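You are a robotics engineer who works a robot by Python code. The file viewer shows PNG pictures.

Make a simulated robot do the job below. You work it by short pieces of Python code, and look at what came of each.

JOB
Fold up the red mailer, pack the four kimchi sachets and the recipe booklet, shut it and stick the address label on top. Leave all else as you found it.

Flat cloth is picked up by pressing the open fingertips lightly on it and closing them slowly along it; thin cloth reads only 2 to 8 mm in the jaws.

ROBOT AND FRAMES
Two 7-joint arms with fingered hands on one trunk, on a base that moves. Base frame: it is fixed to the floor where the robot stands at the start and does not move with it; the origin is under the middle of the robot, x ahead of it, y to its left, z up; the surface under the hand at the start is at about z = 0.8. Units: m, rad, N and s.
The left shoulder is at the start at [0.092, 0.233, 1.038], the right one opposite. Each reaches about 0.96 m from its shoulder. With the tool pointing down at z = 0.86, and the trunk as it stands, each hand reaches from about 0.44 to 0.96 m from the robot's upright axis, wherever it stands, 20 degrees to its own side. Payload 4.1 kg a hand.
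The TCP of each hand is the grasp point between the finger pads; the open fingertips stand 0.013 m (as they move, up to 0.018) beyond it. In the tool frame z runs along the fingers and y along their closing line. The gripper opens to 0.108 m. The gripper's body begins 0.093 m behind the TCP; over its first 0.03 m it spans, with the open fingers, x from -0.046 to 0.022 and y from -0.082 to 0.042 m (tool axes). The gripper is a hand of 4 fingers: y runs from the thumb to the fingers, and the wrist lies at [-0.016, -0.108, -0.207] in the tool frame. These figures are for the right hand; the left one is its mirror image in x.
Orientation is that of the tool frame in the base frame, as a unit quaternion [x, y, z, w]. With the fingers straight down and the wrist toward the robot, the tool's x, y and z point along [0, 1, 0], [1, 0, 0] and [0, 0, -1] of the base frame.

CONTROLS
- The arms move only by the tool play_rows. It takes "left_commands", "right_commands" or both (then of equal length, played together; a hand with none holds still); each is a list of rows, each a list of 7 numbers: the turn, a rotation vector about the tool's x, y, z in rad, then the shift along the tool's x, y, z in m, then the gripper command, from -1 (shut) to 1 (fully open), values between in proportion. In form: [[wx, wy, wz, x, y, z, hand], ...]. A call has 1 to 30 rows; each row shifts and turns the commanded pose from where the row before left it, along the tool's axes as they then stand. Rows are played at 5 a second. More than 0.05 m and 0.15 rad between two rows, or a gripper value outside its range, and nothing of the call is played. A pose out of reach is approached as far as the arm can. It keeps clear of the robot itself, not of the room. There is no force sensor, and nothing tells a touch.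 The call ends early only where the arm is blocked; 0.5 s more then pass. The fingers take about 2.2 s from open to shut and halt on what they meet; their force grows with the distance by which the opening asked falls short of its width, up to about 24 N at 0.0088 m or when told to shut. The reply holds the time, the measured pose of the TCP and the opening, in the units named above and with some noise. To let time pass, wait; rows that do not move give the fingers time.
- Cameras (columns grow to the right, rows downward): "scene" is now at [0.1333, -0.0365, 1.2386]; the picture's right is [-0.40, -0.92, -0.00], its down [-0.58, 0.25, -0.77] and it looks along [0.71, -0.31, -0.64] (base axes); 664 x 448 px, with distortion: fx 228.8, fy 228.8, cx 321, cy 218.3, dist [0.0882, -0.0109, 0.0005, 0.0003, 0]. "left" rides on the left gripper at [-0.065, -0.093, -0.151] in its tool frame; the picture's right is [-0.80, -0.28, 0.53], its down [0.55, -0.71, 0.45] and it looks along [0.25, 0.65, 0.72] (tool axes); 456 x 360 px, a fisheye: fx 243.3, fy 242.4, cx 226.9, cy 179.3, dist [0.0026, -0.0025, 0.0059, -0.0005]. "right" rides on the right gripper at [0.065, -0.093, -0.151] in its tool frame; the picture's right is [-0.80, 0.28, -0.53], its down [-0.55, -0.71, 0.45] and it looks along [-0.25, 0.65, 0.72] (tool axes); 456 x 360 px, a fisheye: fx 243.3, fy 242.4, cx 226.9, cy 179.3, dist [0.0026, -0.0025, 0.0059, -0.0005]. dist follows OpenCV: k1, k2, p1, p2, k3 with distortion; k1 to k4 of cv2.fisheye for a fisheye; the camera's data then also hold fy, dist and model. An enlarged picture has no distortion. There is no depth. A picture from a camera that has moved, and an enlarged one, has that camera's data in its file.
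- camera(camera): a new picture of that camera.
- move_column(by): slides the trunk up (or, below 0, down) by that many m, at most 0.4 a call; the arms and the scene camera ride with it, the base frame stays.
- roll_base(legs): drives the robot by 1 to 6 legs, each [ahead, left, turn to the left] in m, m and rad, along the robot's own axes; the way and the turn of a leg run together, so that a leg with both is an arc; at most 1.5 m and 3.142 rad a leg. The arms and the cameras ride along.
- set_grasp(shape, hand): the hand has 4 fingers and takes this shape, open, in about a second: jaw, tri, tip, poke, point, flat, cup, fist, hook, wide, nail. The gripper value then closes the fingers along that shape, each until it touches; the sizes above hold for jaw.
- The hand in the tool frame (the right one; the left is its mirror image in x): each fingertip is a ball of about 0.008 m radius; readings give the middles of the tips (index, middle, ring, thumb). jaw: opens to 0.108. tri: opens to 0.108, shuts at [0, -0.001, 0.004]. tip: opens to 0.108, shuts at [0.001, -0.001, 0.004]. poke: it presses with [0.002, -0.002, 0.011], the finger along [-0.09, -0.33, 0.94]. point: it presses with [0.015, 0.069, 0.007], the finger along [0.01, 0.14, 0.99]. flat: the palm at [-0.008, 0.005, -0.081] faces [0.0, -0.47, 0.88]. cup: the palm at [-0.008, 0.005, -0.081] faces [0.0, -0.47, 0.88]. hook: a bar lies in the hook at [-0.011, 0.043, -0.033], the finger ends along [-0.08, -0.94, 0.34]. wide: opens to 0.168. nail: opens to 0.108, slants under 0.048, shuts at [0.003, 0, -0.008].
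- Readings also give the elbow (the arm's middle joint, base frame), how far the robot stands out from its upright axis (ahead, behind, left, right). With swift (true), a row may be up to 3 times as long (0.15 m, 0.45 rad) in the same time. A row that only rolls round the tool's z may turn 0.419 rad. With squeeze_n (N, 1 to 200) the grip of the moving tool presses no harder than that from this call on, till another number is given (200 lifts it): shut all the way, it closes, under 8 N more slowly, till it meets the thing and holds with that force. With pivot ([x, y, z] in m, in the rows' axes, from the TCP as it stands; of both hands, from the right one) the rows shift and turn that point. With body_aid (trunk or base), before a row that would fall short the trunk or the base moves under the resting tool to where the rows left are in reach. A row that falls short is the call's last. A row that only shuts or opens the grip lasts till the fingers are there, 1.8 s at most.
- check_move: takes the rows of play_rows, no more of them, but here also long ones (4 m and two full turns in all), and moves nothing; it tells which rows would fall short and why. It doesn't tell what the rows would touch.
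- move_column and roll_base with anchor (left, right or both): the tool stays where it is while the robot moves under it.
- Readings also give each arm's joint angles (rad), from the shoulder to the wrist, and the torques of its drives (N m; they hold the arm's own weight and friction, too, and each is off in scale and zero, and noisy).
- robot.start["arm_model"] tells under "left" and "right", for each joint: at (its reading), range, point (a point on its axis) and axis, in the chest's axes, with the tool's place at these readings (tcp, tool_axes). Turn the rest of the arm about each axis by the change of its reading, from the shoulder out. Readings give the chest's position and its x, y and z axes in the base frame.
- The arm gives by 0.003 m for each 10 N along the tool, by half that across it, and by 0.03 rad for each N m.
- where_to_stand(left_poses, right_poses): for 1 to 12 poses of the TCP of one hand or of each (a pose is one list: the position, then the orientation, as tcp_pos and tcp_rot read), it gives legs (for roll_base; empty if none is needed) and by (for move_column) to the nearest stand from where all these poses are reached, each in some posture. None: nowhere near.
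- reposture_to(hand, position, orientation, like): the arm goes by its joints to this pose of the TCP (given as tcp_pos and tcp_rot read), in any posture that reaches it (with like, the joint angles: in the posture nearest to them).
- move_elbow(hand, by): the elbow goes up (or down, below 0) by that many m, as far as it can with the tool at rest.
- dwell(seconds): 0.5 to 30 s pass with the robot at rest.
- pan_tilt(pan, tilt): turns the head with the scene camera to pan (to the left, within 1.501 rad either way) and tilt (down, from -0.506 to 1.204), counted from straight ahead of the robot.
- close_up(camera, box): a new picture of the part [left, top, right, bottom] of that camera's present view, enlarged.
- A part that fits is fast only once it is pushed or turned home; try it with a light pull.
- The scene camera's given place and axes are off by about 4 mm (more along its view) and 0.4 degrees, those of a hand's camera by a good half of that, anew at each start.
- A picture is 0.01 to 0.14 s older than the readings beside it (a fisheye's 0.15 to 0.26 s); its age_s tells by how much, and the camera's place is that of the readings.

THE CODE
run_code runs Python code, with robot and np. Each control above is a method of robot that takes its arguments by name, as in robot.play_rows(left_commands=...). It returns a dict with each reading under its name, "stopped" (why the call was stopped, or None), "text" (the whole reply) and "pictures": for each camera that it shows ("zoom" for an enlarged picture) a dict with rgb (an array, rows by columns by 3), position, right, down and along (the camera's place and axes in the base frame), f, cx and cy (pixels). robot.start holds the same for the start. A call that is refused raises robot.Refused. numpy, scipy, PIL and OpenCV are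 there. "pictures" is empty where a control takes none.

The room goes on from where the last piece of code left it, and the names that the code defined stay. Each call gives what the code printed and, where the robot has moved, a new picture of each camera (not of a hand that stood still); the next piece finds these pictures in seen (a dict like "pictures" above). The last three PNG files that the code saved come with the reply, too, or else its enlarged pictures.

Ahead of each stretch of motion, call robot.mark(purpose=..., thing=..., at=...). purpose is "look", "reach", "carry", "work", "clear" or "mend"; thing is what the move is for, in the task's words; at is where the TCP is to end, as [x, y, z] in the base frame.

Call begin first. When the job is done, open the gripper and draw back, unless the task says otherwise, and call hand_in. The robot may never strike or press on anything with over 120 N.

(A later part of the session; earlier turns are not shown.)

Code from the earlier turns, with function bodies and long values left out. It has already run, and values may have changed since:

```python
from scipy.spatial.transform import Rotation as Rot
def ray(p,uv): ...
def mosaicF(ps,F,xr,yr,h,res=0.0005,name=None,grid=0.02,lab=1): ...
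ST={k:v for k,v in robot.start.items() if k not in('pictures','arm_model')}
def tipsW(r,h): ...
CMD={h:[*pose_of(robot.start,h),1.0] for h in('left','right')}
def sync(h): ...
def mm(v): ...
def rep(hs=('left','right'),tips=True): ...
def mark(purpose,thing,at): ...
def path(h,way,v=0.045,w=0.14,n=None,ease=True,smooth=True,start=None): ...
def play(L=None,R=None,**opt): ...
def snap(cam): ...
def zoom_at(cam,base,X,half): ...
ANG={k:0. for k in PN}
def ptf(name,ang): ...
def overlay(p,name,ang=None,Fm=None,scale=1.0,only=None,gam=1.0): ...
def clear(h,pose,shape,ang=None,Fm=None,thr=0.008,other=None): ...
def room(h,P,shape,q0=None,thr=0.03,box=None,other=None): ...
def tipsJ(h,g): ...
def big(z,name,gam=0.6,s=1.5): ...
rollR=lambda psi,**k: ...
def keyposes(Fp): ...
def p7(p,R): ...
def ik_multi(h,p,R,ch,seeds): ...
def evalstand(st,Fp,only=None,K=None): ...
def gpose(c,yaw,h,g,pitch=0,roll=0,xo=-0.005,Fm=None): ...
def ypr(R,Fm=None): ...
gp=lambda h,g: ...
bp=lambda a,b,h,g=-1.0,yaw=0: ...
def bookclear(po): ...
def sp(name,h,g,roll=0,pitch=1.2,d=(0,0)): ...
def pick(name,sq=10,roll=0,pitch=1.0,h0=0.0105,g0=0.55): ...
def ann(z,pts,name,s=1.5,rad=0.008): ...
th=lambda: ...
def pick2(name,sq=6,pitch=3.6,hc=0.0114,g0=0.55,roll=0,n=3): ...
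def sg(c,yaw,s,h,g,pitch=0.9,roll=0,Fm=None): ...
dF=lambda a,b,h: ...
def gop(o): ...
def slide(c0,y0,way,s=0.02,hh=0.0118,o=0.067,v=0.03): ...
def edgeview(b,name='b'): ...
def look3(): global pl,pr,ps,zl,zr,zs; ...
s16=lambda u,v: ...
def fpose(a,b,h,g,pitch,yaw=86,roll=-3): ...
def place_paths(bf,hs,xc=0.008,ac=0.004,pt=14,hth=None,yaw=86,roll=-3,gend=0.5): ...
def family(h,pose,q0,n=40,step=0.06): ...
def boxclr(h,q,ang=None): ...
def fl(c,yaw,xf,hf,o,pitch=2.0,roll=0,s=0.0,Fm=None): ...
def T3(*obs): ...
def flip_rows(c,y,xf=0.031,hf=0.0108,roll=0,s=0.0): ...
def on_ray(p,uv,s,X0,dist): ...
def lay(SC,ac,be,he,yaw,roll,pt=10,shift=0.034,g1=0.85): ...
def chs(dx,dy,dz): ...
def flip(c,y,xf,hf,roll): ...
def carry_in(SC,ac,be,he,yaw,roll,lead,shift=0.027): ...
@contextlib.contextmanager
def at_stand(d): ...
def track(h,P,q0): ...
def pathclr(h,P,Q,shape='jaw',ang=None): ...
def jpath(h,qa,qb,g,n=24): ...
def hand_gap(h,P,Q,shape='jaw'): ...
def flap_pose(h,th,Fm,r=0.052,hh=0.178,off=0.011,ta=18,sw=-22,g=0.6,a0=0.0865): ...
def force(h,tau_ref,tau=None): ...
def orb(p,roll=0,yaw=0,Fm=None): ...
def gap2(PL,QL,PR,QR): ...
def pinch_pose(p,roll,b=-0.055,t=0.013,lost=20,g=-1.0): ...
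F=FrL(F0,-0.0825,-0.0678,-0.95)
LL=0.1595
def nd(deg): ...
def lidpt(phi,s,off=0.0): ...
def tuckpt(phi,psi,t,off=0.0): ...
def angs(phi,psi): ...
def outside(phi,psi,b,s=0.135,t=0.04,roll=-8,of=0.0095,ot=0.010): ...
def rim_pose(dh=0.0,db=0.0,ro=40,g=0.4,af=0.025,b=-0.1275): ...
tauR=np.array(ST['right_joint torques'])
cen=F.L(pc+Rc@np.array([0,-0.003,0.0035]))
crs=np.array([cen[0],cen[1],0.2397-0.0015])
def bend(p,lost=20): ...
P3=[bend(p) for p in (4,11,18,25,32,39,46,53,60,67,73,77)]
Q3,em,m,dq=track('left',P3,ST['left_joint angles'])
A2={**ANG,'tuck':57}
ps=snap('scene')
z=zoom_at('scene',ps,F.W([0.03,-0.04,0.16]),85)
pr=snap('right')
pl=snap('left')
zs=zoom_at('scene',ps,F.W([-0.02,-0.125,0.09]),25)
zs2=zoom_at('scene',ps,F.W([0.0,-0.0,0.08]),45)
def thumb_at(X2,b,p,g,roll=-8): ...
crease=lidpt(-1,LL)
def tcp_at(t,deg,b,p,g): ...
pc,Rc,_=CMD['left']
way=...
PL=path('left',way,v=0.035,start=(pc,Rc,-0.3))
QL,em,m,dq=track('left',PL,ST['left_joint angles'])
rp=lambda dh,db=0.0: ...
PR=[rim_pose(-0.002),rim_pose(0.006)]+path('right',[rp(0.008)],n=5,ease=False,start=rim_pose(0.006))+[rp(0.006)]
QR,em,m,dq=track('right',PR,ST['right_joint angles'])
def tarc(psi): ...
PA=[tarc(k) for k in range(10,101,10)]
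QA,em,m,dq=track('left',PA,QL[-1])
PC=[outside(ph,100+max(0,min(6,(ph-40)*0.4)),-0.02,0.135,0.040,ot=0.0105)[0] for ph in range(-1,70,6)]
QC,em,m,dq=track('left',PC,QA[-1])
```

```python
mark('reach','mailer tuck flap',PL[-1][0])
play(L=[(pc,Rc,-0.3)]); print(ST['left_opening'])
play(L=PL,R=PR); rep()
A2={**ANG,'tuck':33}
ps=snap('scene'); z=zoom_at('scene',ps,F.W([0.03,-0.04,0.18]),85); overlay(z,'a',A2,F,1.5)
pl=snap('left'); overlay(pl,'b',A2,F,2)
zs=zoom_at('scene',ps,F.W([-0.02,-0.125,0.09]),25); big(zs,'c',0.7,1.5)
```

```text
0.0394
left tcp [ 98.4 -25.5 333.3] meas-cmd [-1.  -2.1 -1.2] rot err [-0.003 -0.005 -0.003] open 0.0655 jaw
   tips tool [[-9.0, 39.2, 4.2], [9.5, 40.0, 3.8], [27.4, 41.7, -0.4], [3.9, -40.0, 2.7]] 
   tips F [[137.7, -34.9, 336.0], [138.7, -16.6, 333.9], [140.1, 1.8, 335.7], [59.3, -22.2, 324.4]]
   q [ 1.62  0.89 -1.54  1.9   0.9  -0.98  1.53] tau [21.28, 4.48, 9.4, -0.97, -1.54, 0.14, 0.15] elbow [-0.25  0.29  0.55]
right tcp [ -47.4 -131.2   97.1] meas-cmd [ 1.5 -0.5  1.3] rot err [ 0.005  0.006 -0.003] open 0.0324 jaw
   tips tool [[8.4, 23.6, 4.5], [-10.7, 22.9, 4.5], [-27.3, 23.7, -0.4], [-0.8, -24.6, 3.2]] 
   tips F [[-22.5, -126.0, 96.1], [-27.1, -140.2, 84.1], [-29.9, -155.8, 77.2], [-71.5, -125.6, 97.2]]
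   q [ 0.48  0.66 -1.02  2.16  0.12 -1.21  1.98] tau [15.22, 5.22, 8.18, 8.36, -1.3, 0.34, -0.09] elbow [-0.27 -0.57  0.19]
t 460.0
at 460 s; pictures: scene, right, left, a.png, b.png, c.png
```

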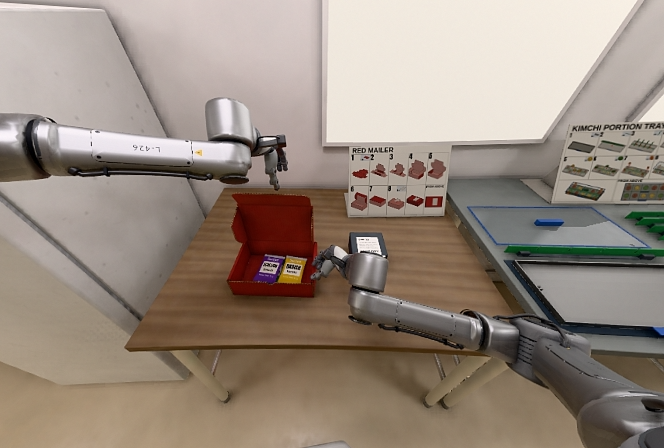

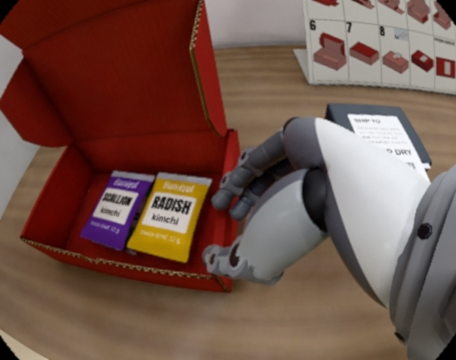

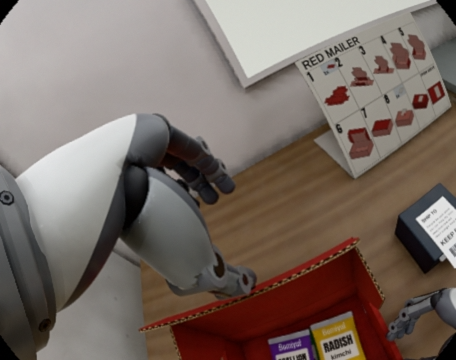

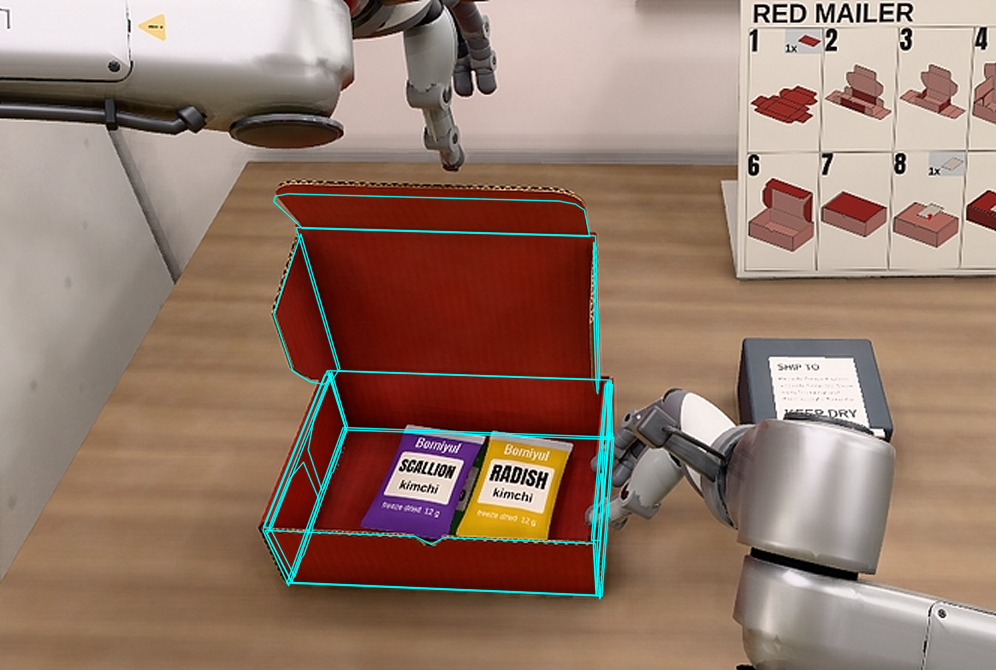

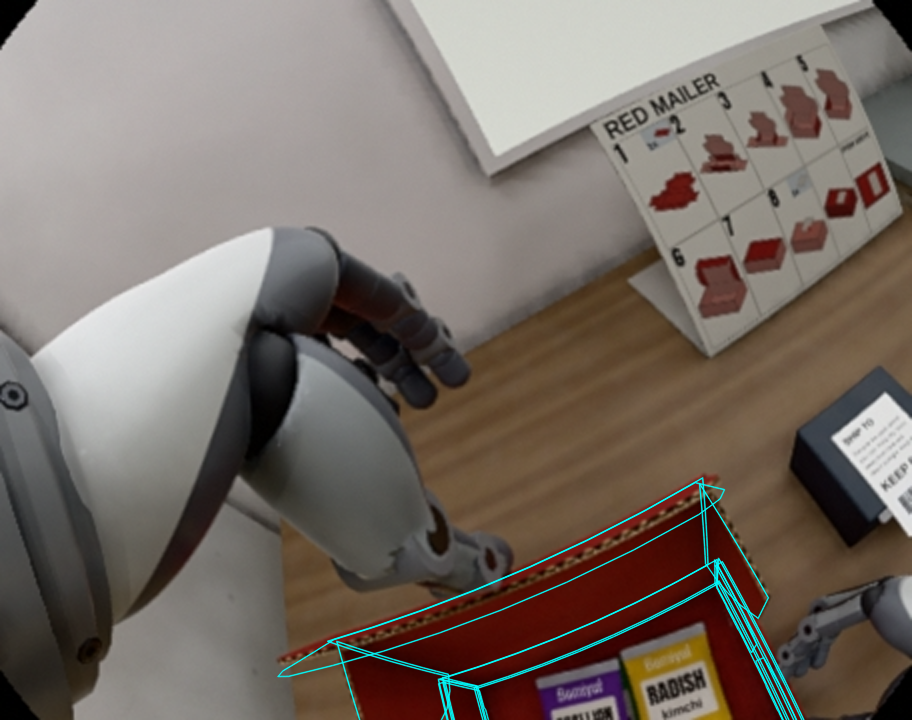

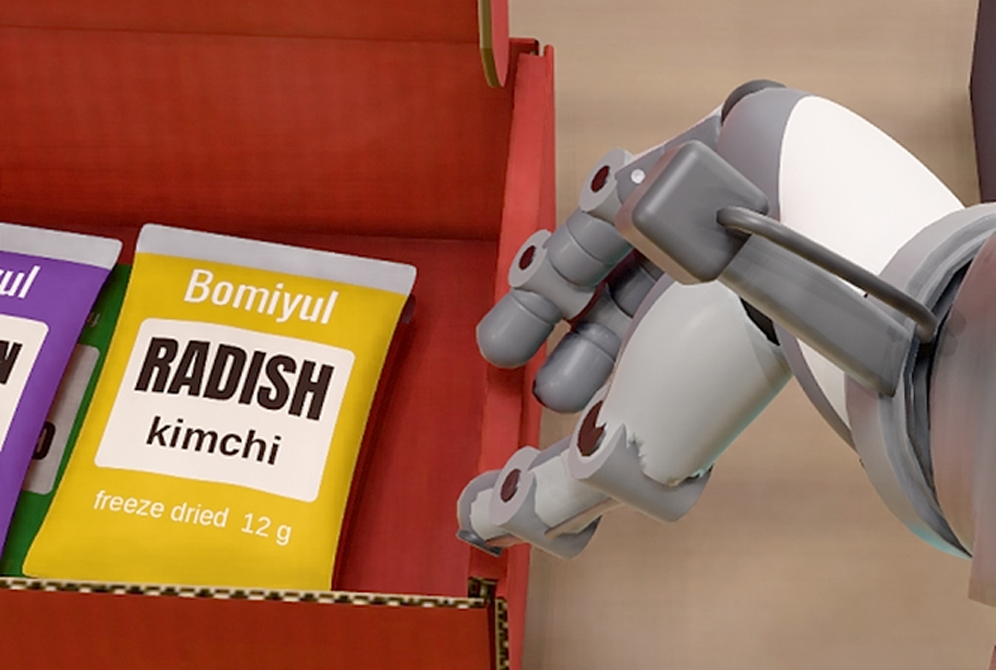

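```python
g_=CMD['left'][2]; sync('left'); CMD['left'][2]=g_; tauR=np.array(ST['right_joint torques']); tauL=np.array(ST['left_joint torques'])
PA=[thumb_at((0.068,0.317),-0.02,8,0.2),thumb_at((0.076,0.304),-0.02,8,0.2)]+[tarc(k) for k in (22,29,37,46,55,64,73,82,90,96,100)]
PR=[rp(0.0),rp(-0.004),rp(-0.0075)]
mark('work','mailer tuck flap',PA[-1][0]); play(L=PA,R=PR); rep(); print(force('right',tauR))
A2={**ANG,'tuck':100}
ps=snap('scene'); z=zoom_at('scene',ps,F.W([0.03,-0.04,0.16]),85); overlay(z,'a',A2,F,1.5)
pl=snap('left'); overlay(pl,'b',A2,F,2)
pr=snap('right'); overlay(pr,'c',A2,F,2)
```

```text
left tcp [ 80.7 -21.5 233.7] meas-cmd [0.5 1.4 1.3] rot err [ 0.007 -0.003  0.001] open 0.0586 jaw
   tips tool [[-8.9, 37.1, 3.7], [8.3, 36.9, 4.4], [27.6, 37.8, 1.1], [4.4, -36.7, 1.8]] 
   tips F [[114.0, -30.9, 217.4], [112.7, -14.0, 214.5], [113.8, 5.6, 214.6], [45.8, -17.3, 245.4]]
   q [ 1.61  0.7  -1.57  1.53  1.58 -1.08  1.08] tau [23.86, 5.36, 7.36, -0.18, -1.06, 0.09, 0.13] elbow [-0.21  0.23  0.53]
right tcp [ -48.5 -130.5   92. ] meas-cmd [0.3 0.2 9.7] rot err [0.013 0.014 0.002] open 0.0298 jaw
   tips tool [[8.4, 23.6, 4.5], [-10.7, 22.9, 4.5], [-27.3, 23.7, -0.4], [-1.7, -23.3, 3.5]] 
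   tips F [[-23.6, -125.3, 90.8], [-28.4, -139.3, 78.7], [-31.2, -154.9, 71.7], [-71.6, -125.5, 91.4]]
   q [ 0.48  0.67 -1.02  2.15  0.13 -1.18  1.98] tau [7.48, 8.08, 2.49, 1.38, 0.81, -1.82, -0.93] elbow [-0.27 -0.57  0.19]
t 462.9
[  1.9  -0.8 -17.6]
at 463 s; pictures: scene, right, left, a.png, b.png, c.png
```

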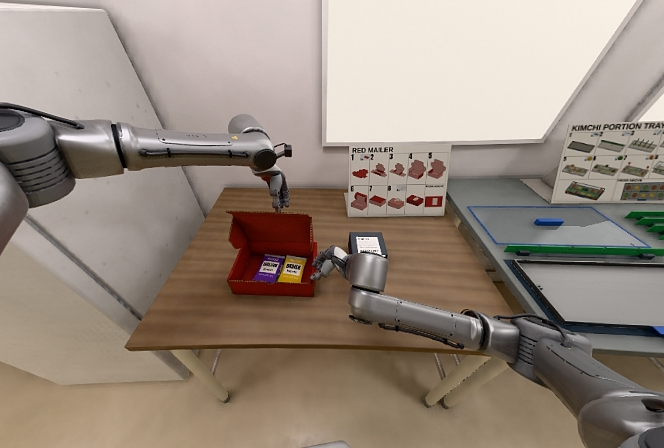

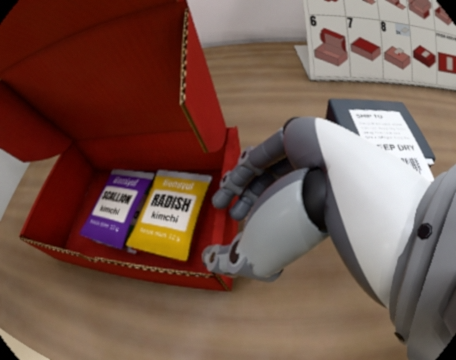

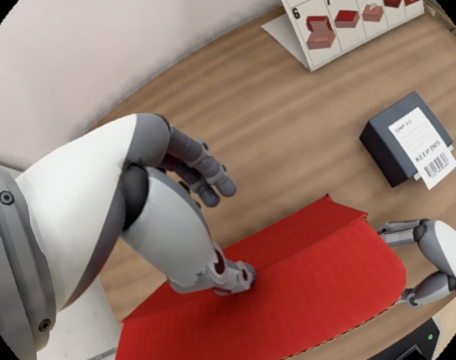

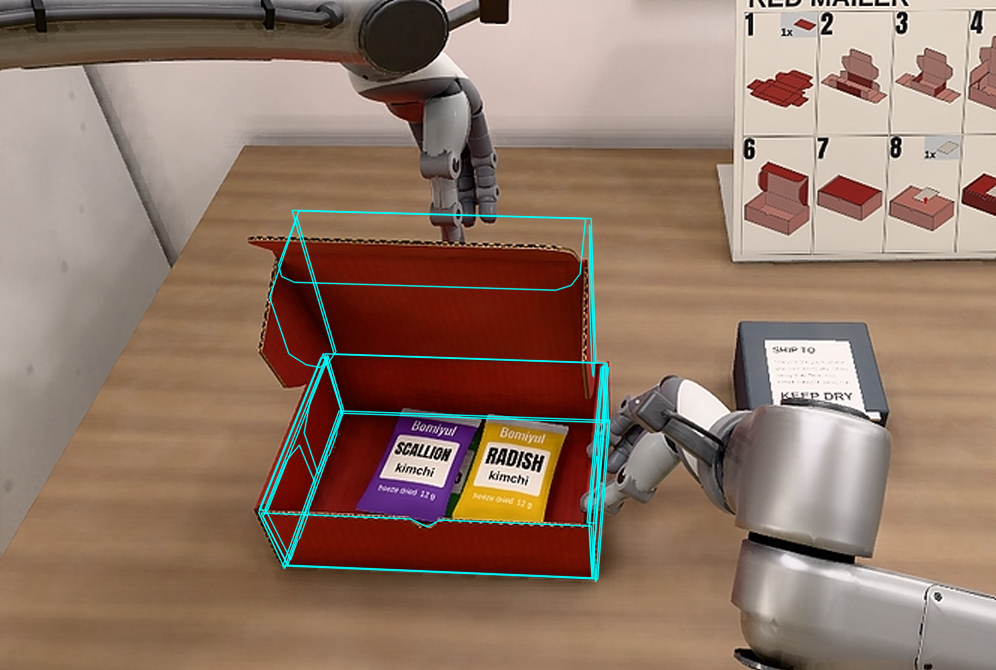

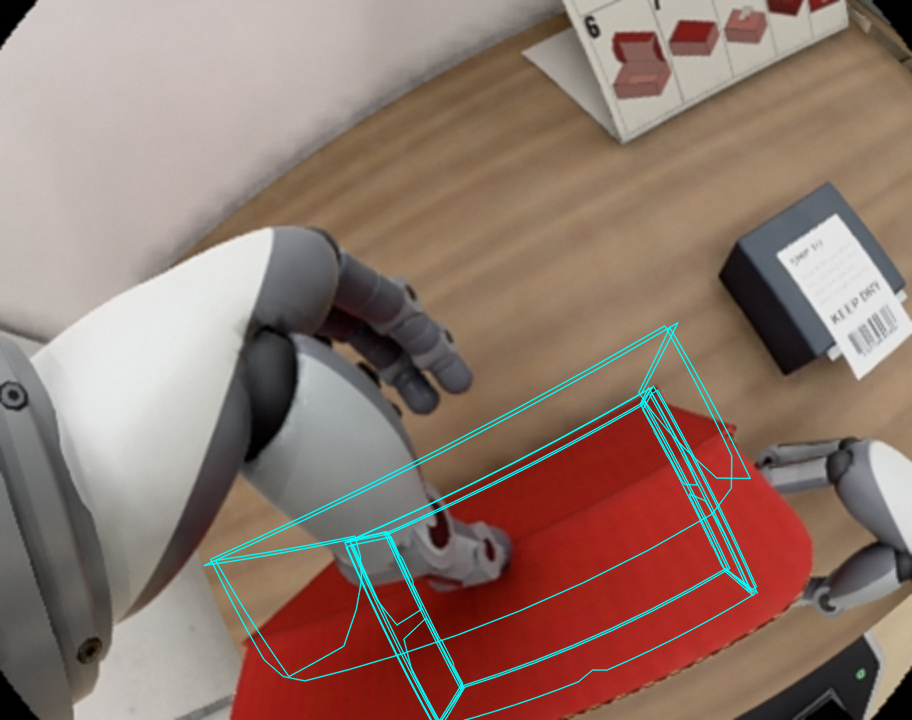

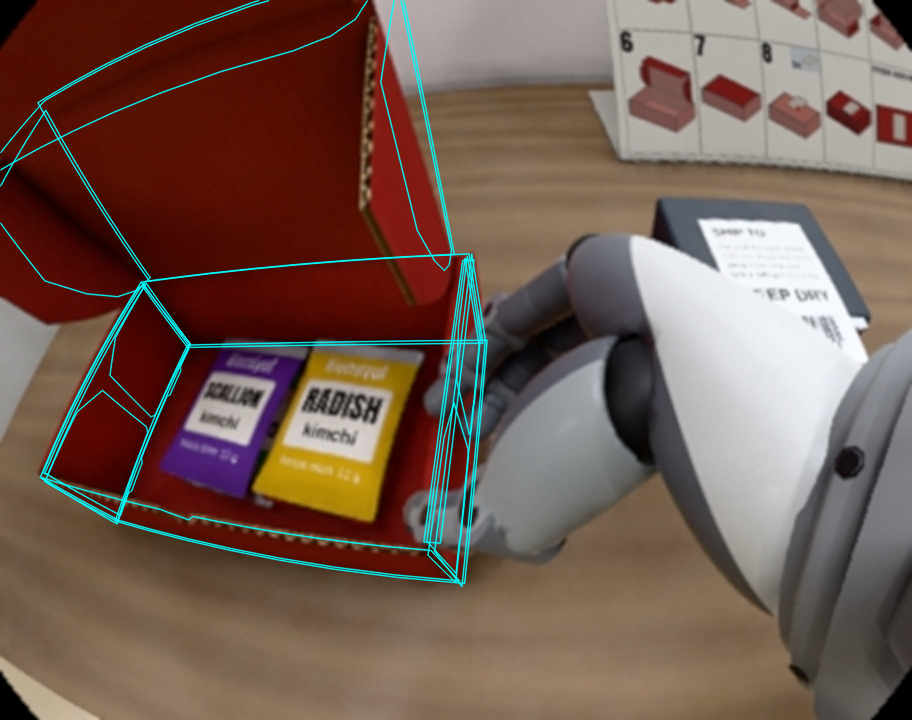

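```python
from scipy.optimize import least_squares
def uvs(uv,s): return np.array([uv[0]/s-0.5+0.5/s,uv[1]/s-0.5+0.5/s])
def fit_lid(obs,x0):
    "obs: (picture, scale, uv, panel, [flat points]); one point or a line of two; mid-plane"
    def res(x):
        out=[]
        for p,s,uv,k,pts in obs:
            Rk,t=ptf(k,{**ANG,**angs(*x)}); X=F.W(np.array([[a,b,0.0015] for a,b in pts])@Rk.T+t); d=ray(p,uvs(uv,s))[0]; o=p['position']
            if len(pts)==1: v=X[0]-o; out+=list((v-(v@d)*d)*1000)
            else: n=np.cross(d,X[1]-X[0]); out.append((X[0]-o)@n/np.linalg.norm(n)*1000)
        return out
    r=least_squares(res,x0); print('phi,psi',r.x.round(1),'res',np.round(r.fun,1)); return r.x
CRL=[[0.3195,0.1],[0.3195,-0.1]]; TOP=[[0.391,0.09],[0.391,-0.09]]
x=fit_lid([(pl,2,(735,427),'lid',[[0.3195,-0.117]]),(pl,2,(246,644),'lid',[[0.3195,0.117]]),(pl,2,(700,661),'tuck',TOP),(z,1.5,(300,240),'tuck',TOP),(z,1.5,(520,244),'tuck',TOP)],[15,30])
A2={**ANG,**angs(*x)}; overlay(z,'a',A2,F,1.5); overlay(pl,'b',A2,F,2)
print(force('left',tauL))
```

```text
phi,psi [15.4 26.5] res [ 0.4  0.6 -0.2 -0.5  1.   0.9 -0.5 -0.7  0.9]
[-4.5  2.1  3.6]
at 463 s; pictures: a.png, b.png
```

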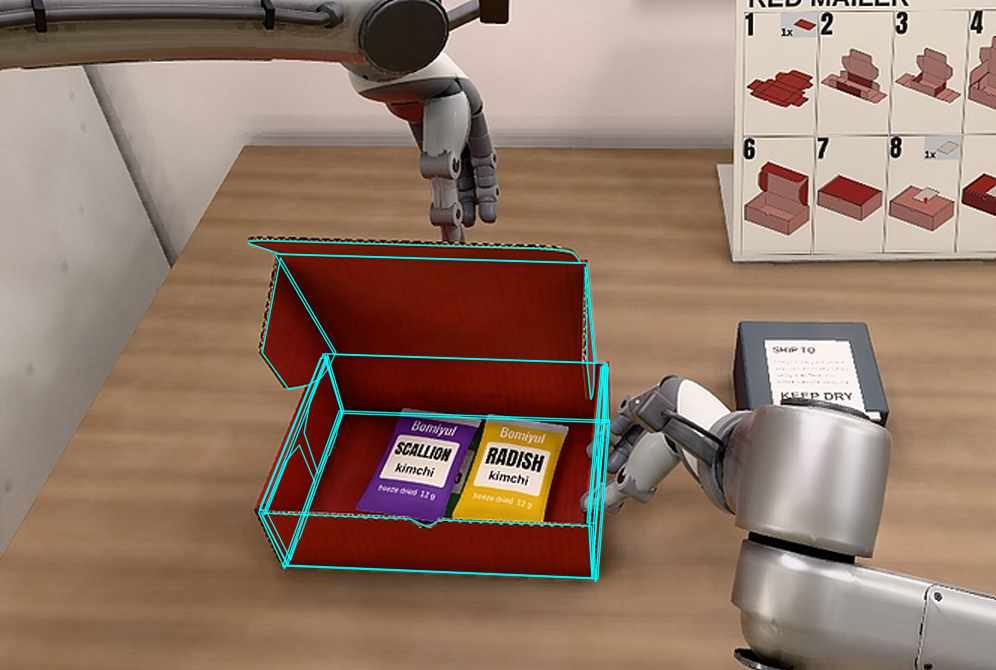

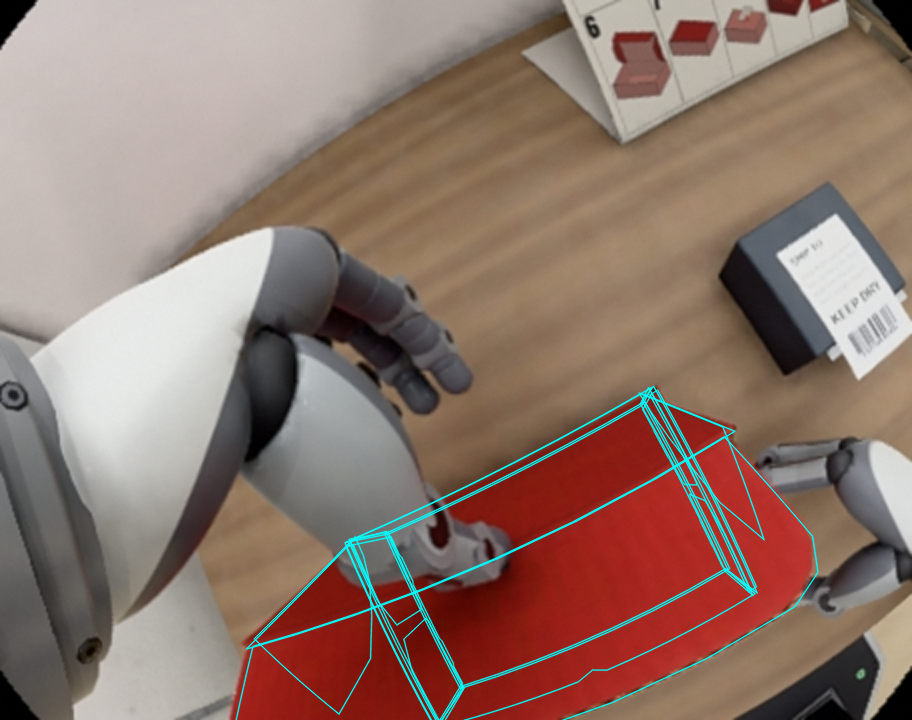

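```python
way=[thumb_at((0.070,0.268),-0.02,-19,0.2),thumb_at((0.072,0.302),-0.02,-16,0.4),thumb_at((0.055,0.321),-0.02,-15,0.55),thumb_at((0.046,0.322),-0.02,-15,0.6)]
PL=path('left',way,v=0.022); QL,em,m,dq=track('left',PL,ST['left_joint angles']); print(len(PL),em,m,dq)
mark('mend','mailer tuck flap',PL[-1][0]); play(L=PL); rep(('left',))
ps=snap('scene'); z=zoom_at('scene',ps,F.W([0.03,-0.04,0.18]),85); A2={**ANG,**angs(2,27)}; overlay(z,'a',A2,F,1.5)
pl=snap('left'); overlay(pl,'b',A2,F,2)
```

```text
6 0.0001456822675290686 0.9201675352941512 0.07240658578028292
left tcp [ 94.2 -26.8 312. ] meas-cmd [-1.5 -1.8  0.3] rot err [0.001 0.004 0.003] open 0.0854 jaw
   tips tool [[-9.0, 49.5, 3.7], [9.1, 50.0, 4.6], [27.7, 51.0, 1.0], [6.4, -51.3, 3.5]] 
   tips F [[141.3, -36.4, 296.8], [141.0, -18.6, 293.4], [142.3, 0.3, 294.2], [43.5, -20.8, 321.1]]
   q [ 1.71  0.76 -1.54  1.6   1.53 -1.09  1.13] tau [24.89, 5.2, 8.53, -1.41, -1.24, 0.25, 0.0] elbow [-0.22  0.24  0.57]
t 464.6
at 465 s; pictures: scene, left, a.png, b.png
```

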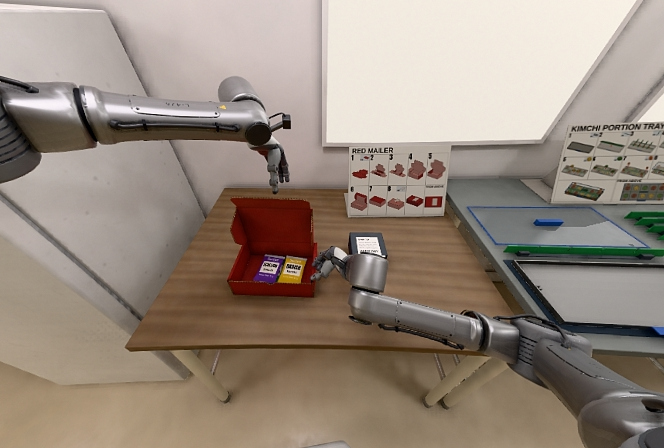

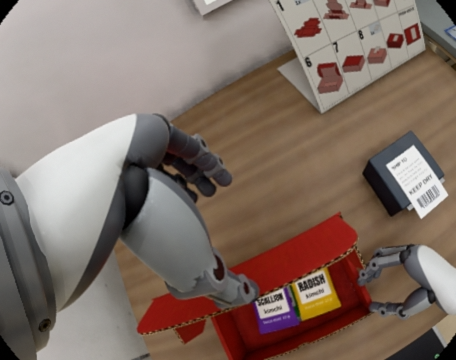

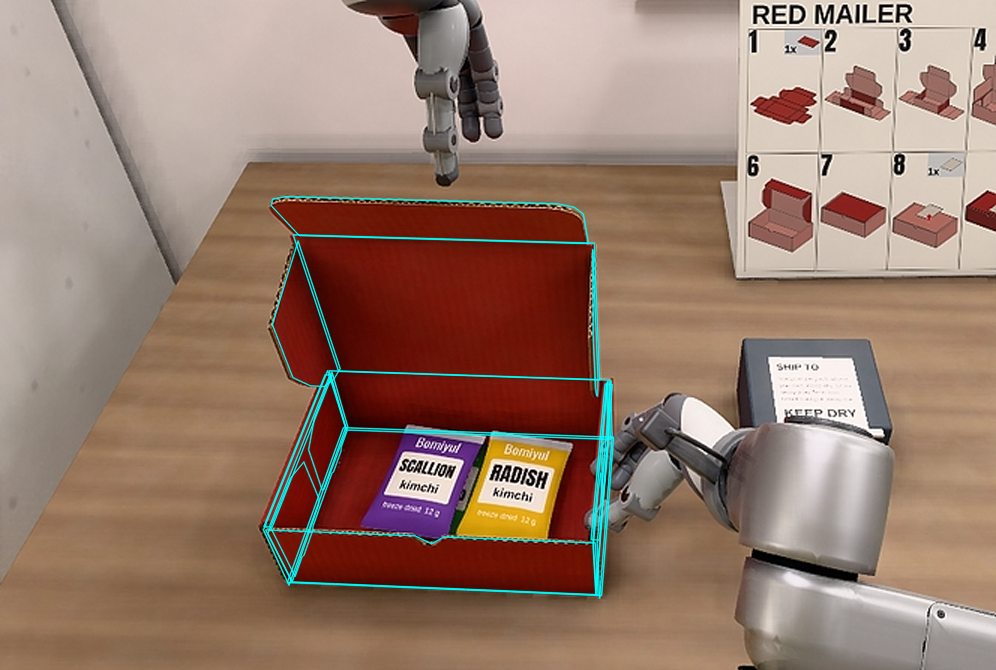

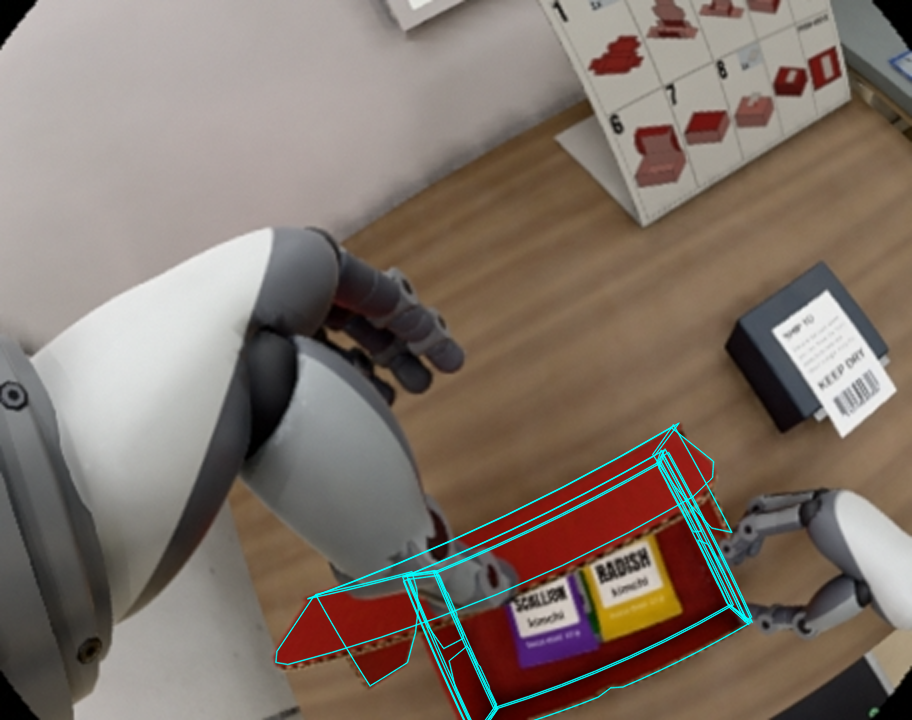

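```python
zl=zoom_at('left',pl,F.W([0.044,-0.03,0.305]),45); big(zl,'a',0.8,1.6)
mosaicF([zl],F,(0.0,0.09),(-0.08,0.02),0.3015,0.00012,'b',0.005)
mosaicF([zl],F,(0.0,0.09),(-0.08,0.02),0.321,0.00012,'c',0.005)
print(mm(F.L(zl['position'])))
```

```text
[ 47.6 -68.7 488.1]
at 465 s; pictures: a.png, b.png, c.png
```

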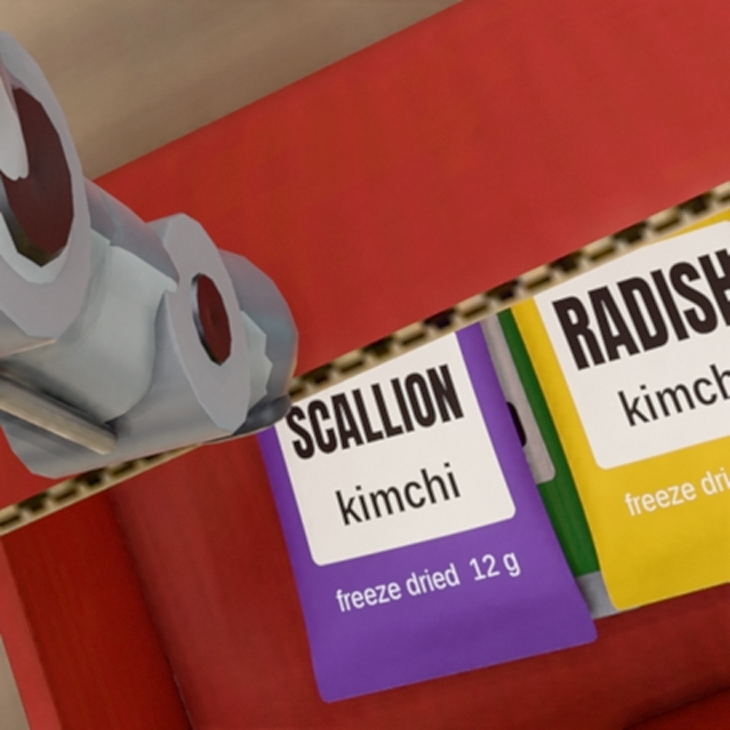

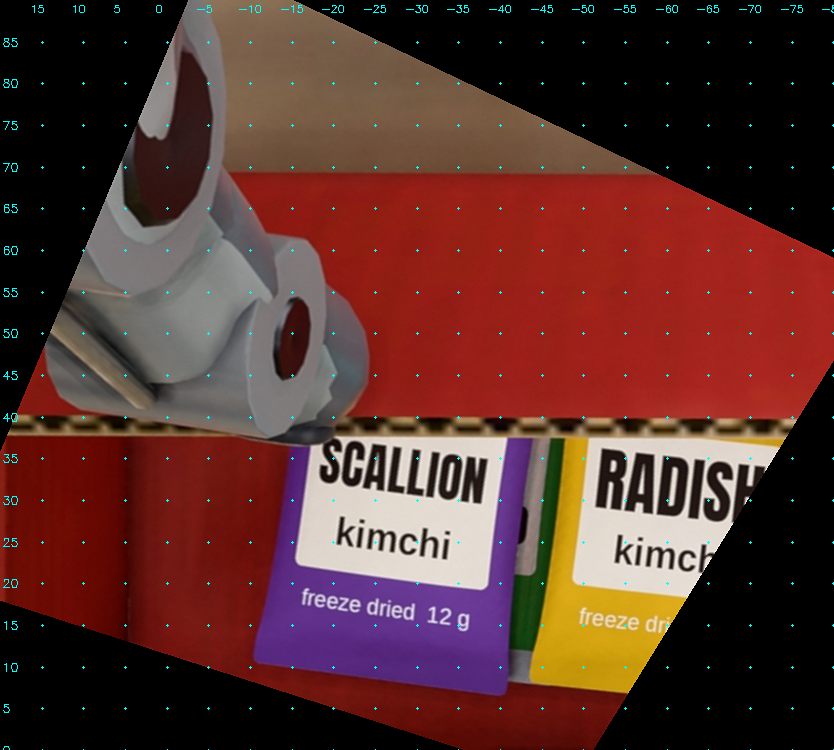

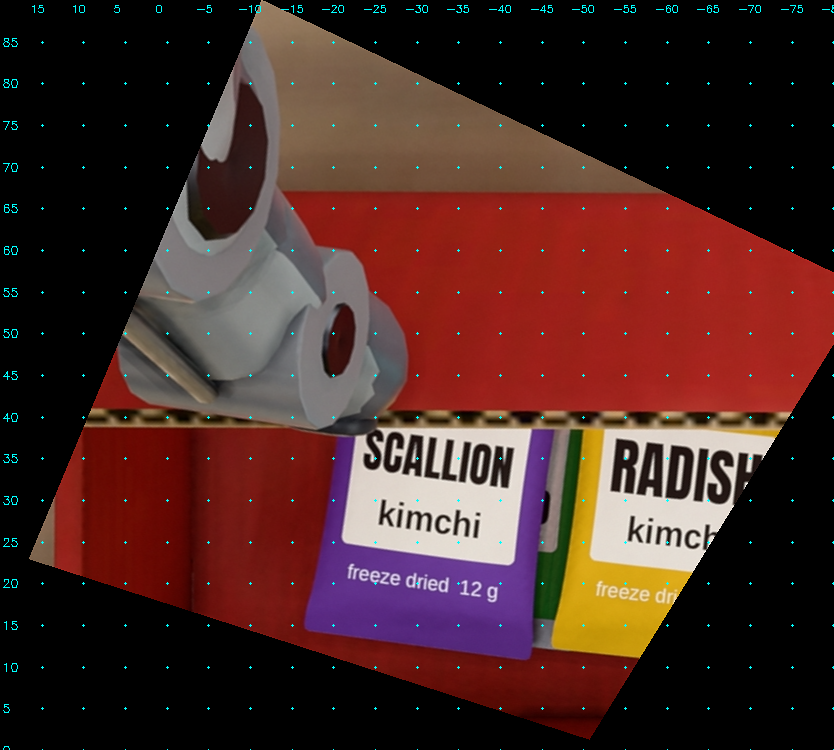

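```python
g_=CMD['left'][2]; sync('left'); CMD['left'][2]=g_; tauL=np.array(ST['left_joint torques'])
def ball(phi,psi): return tuckpt(phi,psi,0.0715,0.0015)+0.009*np.array([-np.sin(np.radians(15)),np.cos(np.radians(15))])+np.array([-0.0012,0])
eg=lambda X: thumb_at(X,-0.02,-15,0.6)
th_now=F.L(CMD['left'][0]+CMD['left'][1]@tipsJ('left',0.6)[3]); print(mm(th_now),mm(ball(2,33)))
b0=np.array([th_now[0]-0.0093,ball(2,33)[1]]); off=b0-ball(2,33); print(mm(off))
PA=[eg(b0+[0.001,0.010]),eg(b0+[0,0.005]),eg(b0)]+[eg(ball(2,k)+off) for k in (37,42,48,55,62)]
mark('work','mailer tuck flap',PA[-1][0]); play(L=PA); rep(('left',))
ps=snap('scene'); z=zoom_at('scene',ps,F.W([0.03,-0.04,0.18]),85); A2={**ANG,**angs(2,62)}; overlay(z,'a',A2,F,1.5)
pl=snap('left'); overlay(pl,'b',A2,F,2)
zl=zoom_at('left',pl,F.L(tipsW(ST,'left'))[3]@F.R.T+F.o,45); big(zl,'c',0.8,1.6)
```

```text
[ 44.6 -21.6 322.3] [ 35.1 307.7]
[0.1 0. ]
left tcp [ 61.9 -24.  273.5] meas-cmd [0.8 1.1 2.8] rot err [0.006 0.008 0.001] open 0.0889 jaw
   tips tool [[-9.5, 50.5, 3.8], [9.7, 51.2, 4.5], [27.7, 51.0, 1.0], [6.2, -54.2, 2.2]] 
   tips F [[109.9, -34.0, 257.7], [109.8, -15.0, 254.4], [109.9, 3.3, 255.5], [8.8, -18.0, 284.9]]
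   q [ 1.67  0.81 -1.59  1.74  1.44 -1.04  1.24] tau [20.96, 4.7, 7.78, -1.25, -1.34, 0.24, -0.08] elbow [-0.23  0.26  0.57]
t 466.6
at 467 s; pictures: scene, left, a.png, b.png, c.png
```

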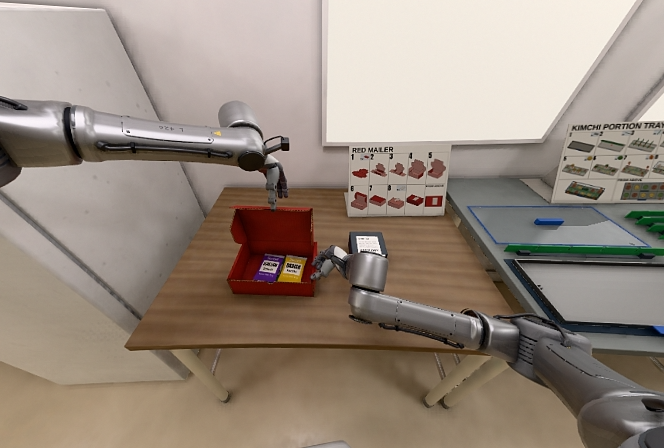

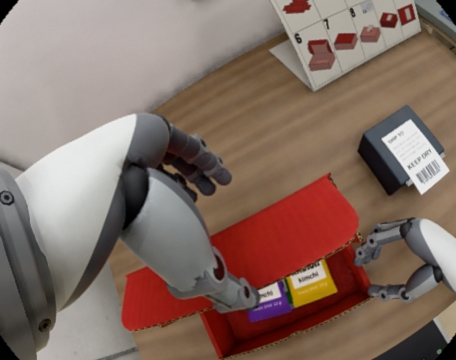

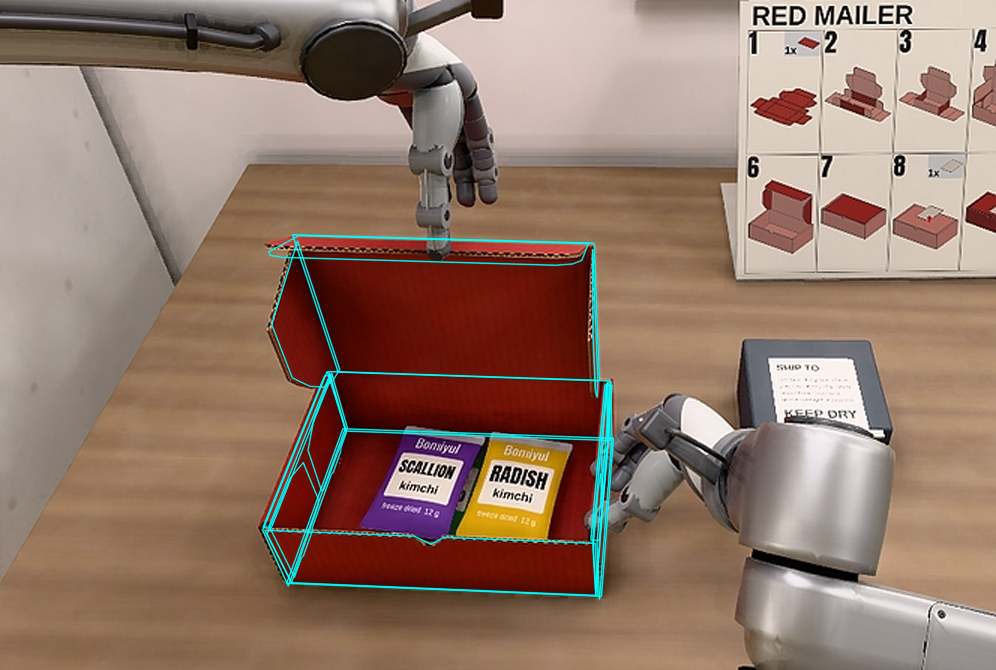

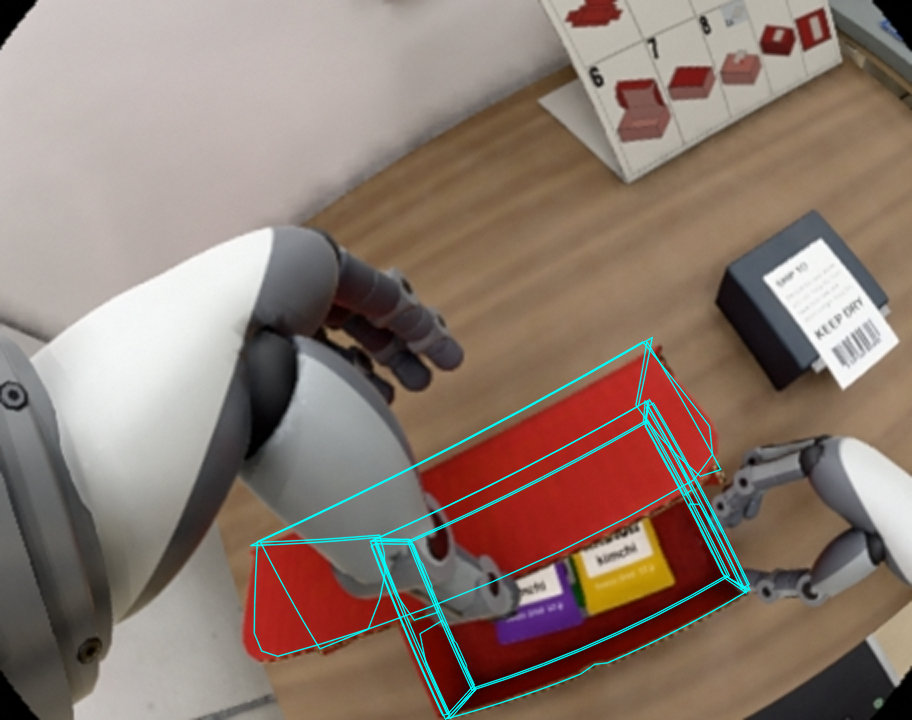

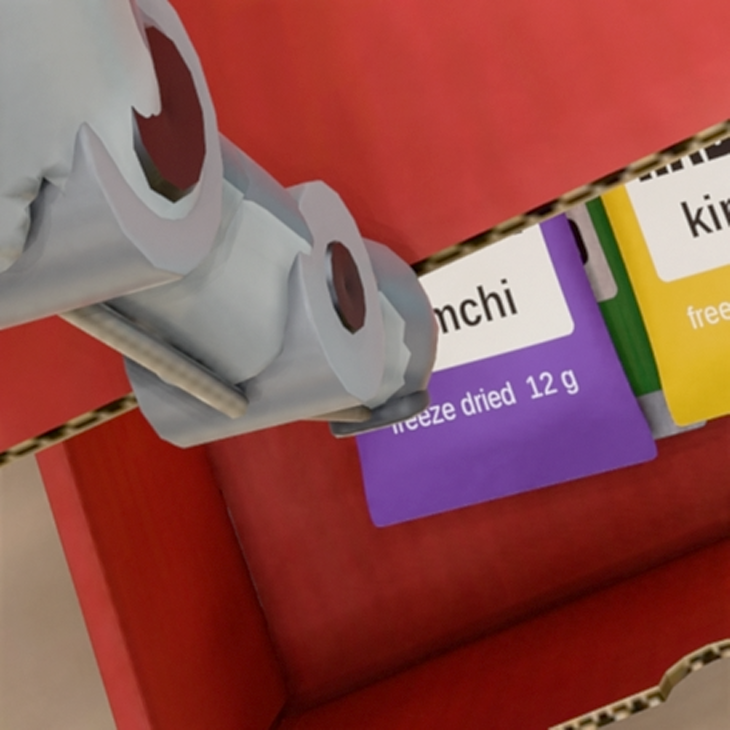

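```python
off2=off+np.array([0.002,-0.001])
PA=[eg(ball(2,k)+off2) for k in (68,76,84,92,99,104)]
for k,x in zip((68,76,84,92,99,104),PA): print(k,clear('left',x,'jaw',ang=angs(2,k),thr=0.012))
play(L=PA); rep(('left',))
ps=snap('scene'); z=zoom_at('scene',ps,F.W([0.03,-0.04,0.18]),85); A2={**ANG,**angs(2,100)}; overlay(z,'a',A2,F,1.5)
pl=snap('left'); overlay(pl,'b',A2,F,2)
zl=zoom_at('left',pl,tipsW(ST,'left')[3],45); big(zl,'c',0.8,1.6)
```

```text
68 ['thumbtip-tuck -1']
76 ['thumbtip-tuck -1']
84 ['thumbtip-tuck -1']
92 ['thumbtip-tuck -1']
99 ['thumbtip-tuck -1']
104 ['thumbtip-tuck -1']
left tcp [ 58.4 -22.6 220.6] meas-cmd [0.9 2.5 1.8] rot err [0.003 0.008 0.001] open 0.0856 jaw
   tips tool [[-9.5, 50.5, 3.8], [9.7, 51.2, 4.5], [27.7, 51.0, 1.0], [6.6, -49.3, 2.7]] 
   tips F [[106.5, -32.6, 205.0], [106.4, -13.6, 201.7], [106.5, 4.7, 202.8], [9.9, -16.3, 230.1]]
   q [ 1.6   0.78 -1.63  1.75  1.34 -0.98  1.3 ] tau [21.97, 5.19, 7.73, -0.1, -1.49, 0.33, 0.0] elbow [-0.23  0.26  0.53]
t 468.4
at 468 s; pictures: scene, left, a.png, b.png, c.png
```

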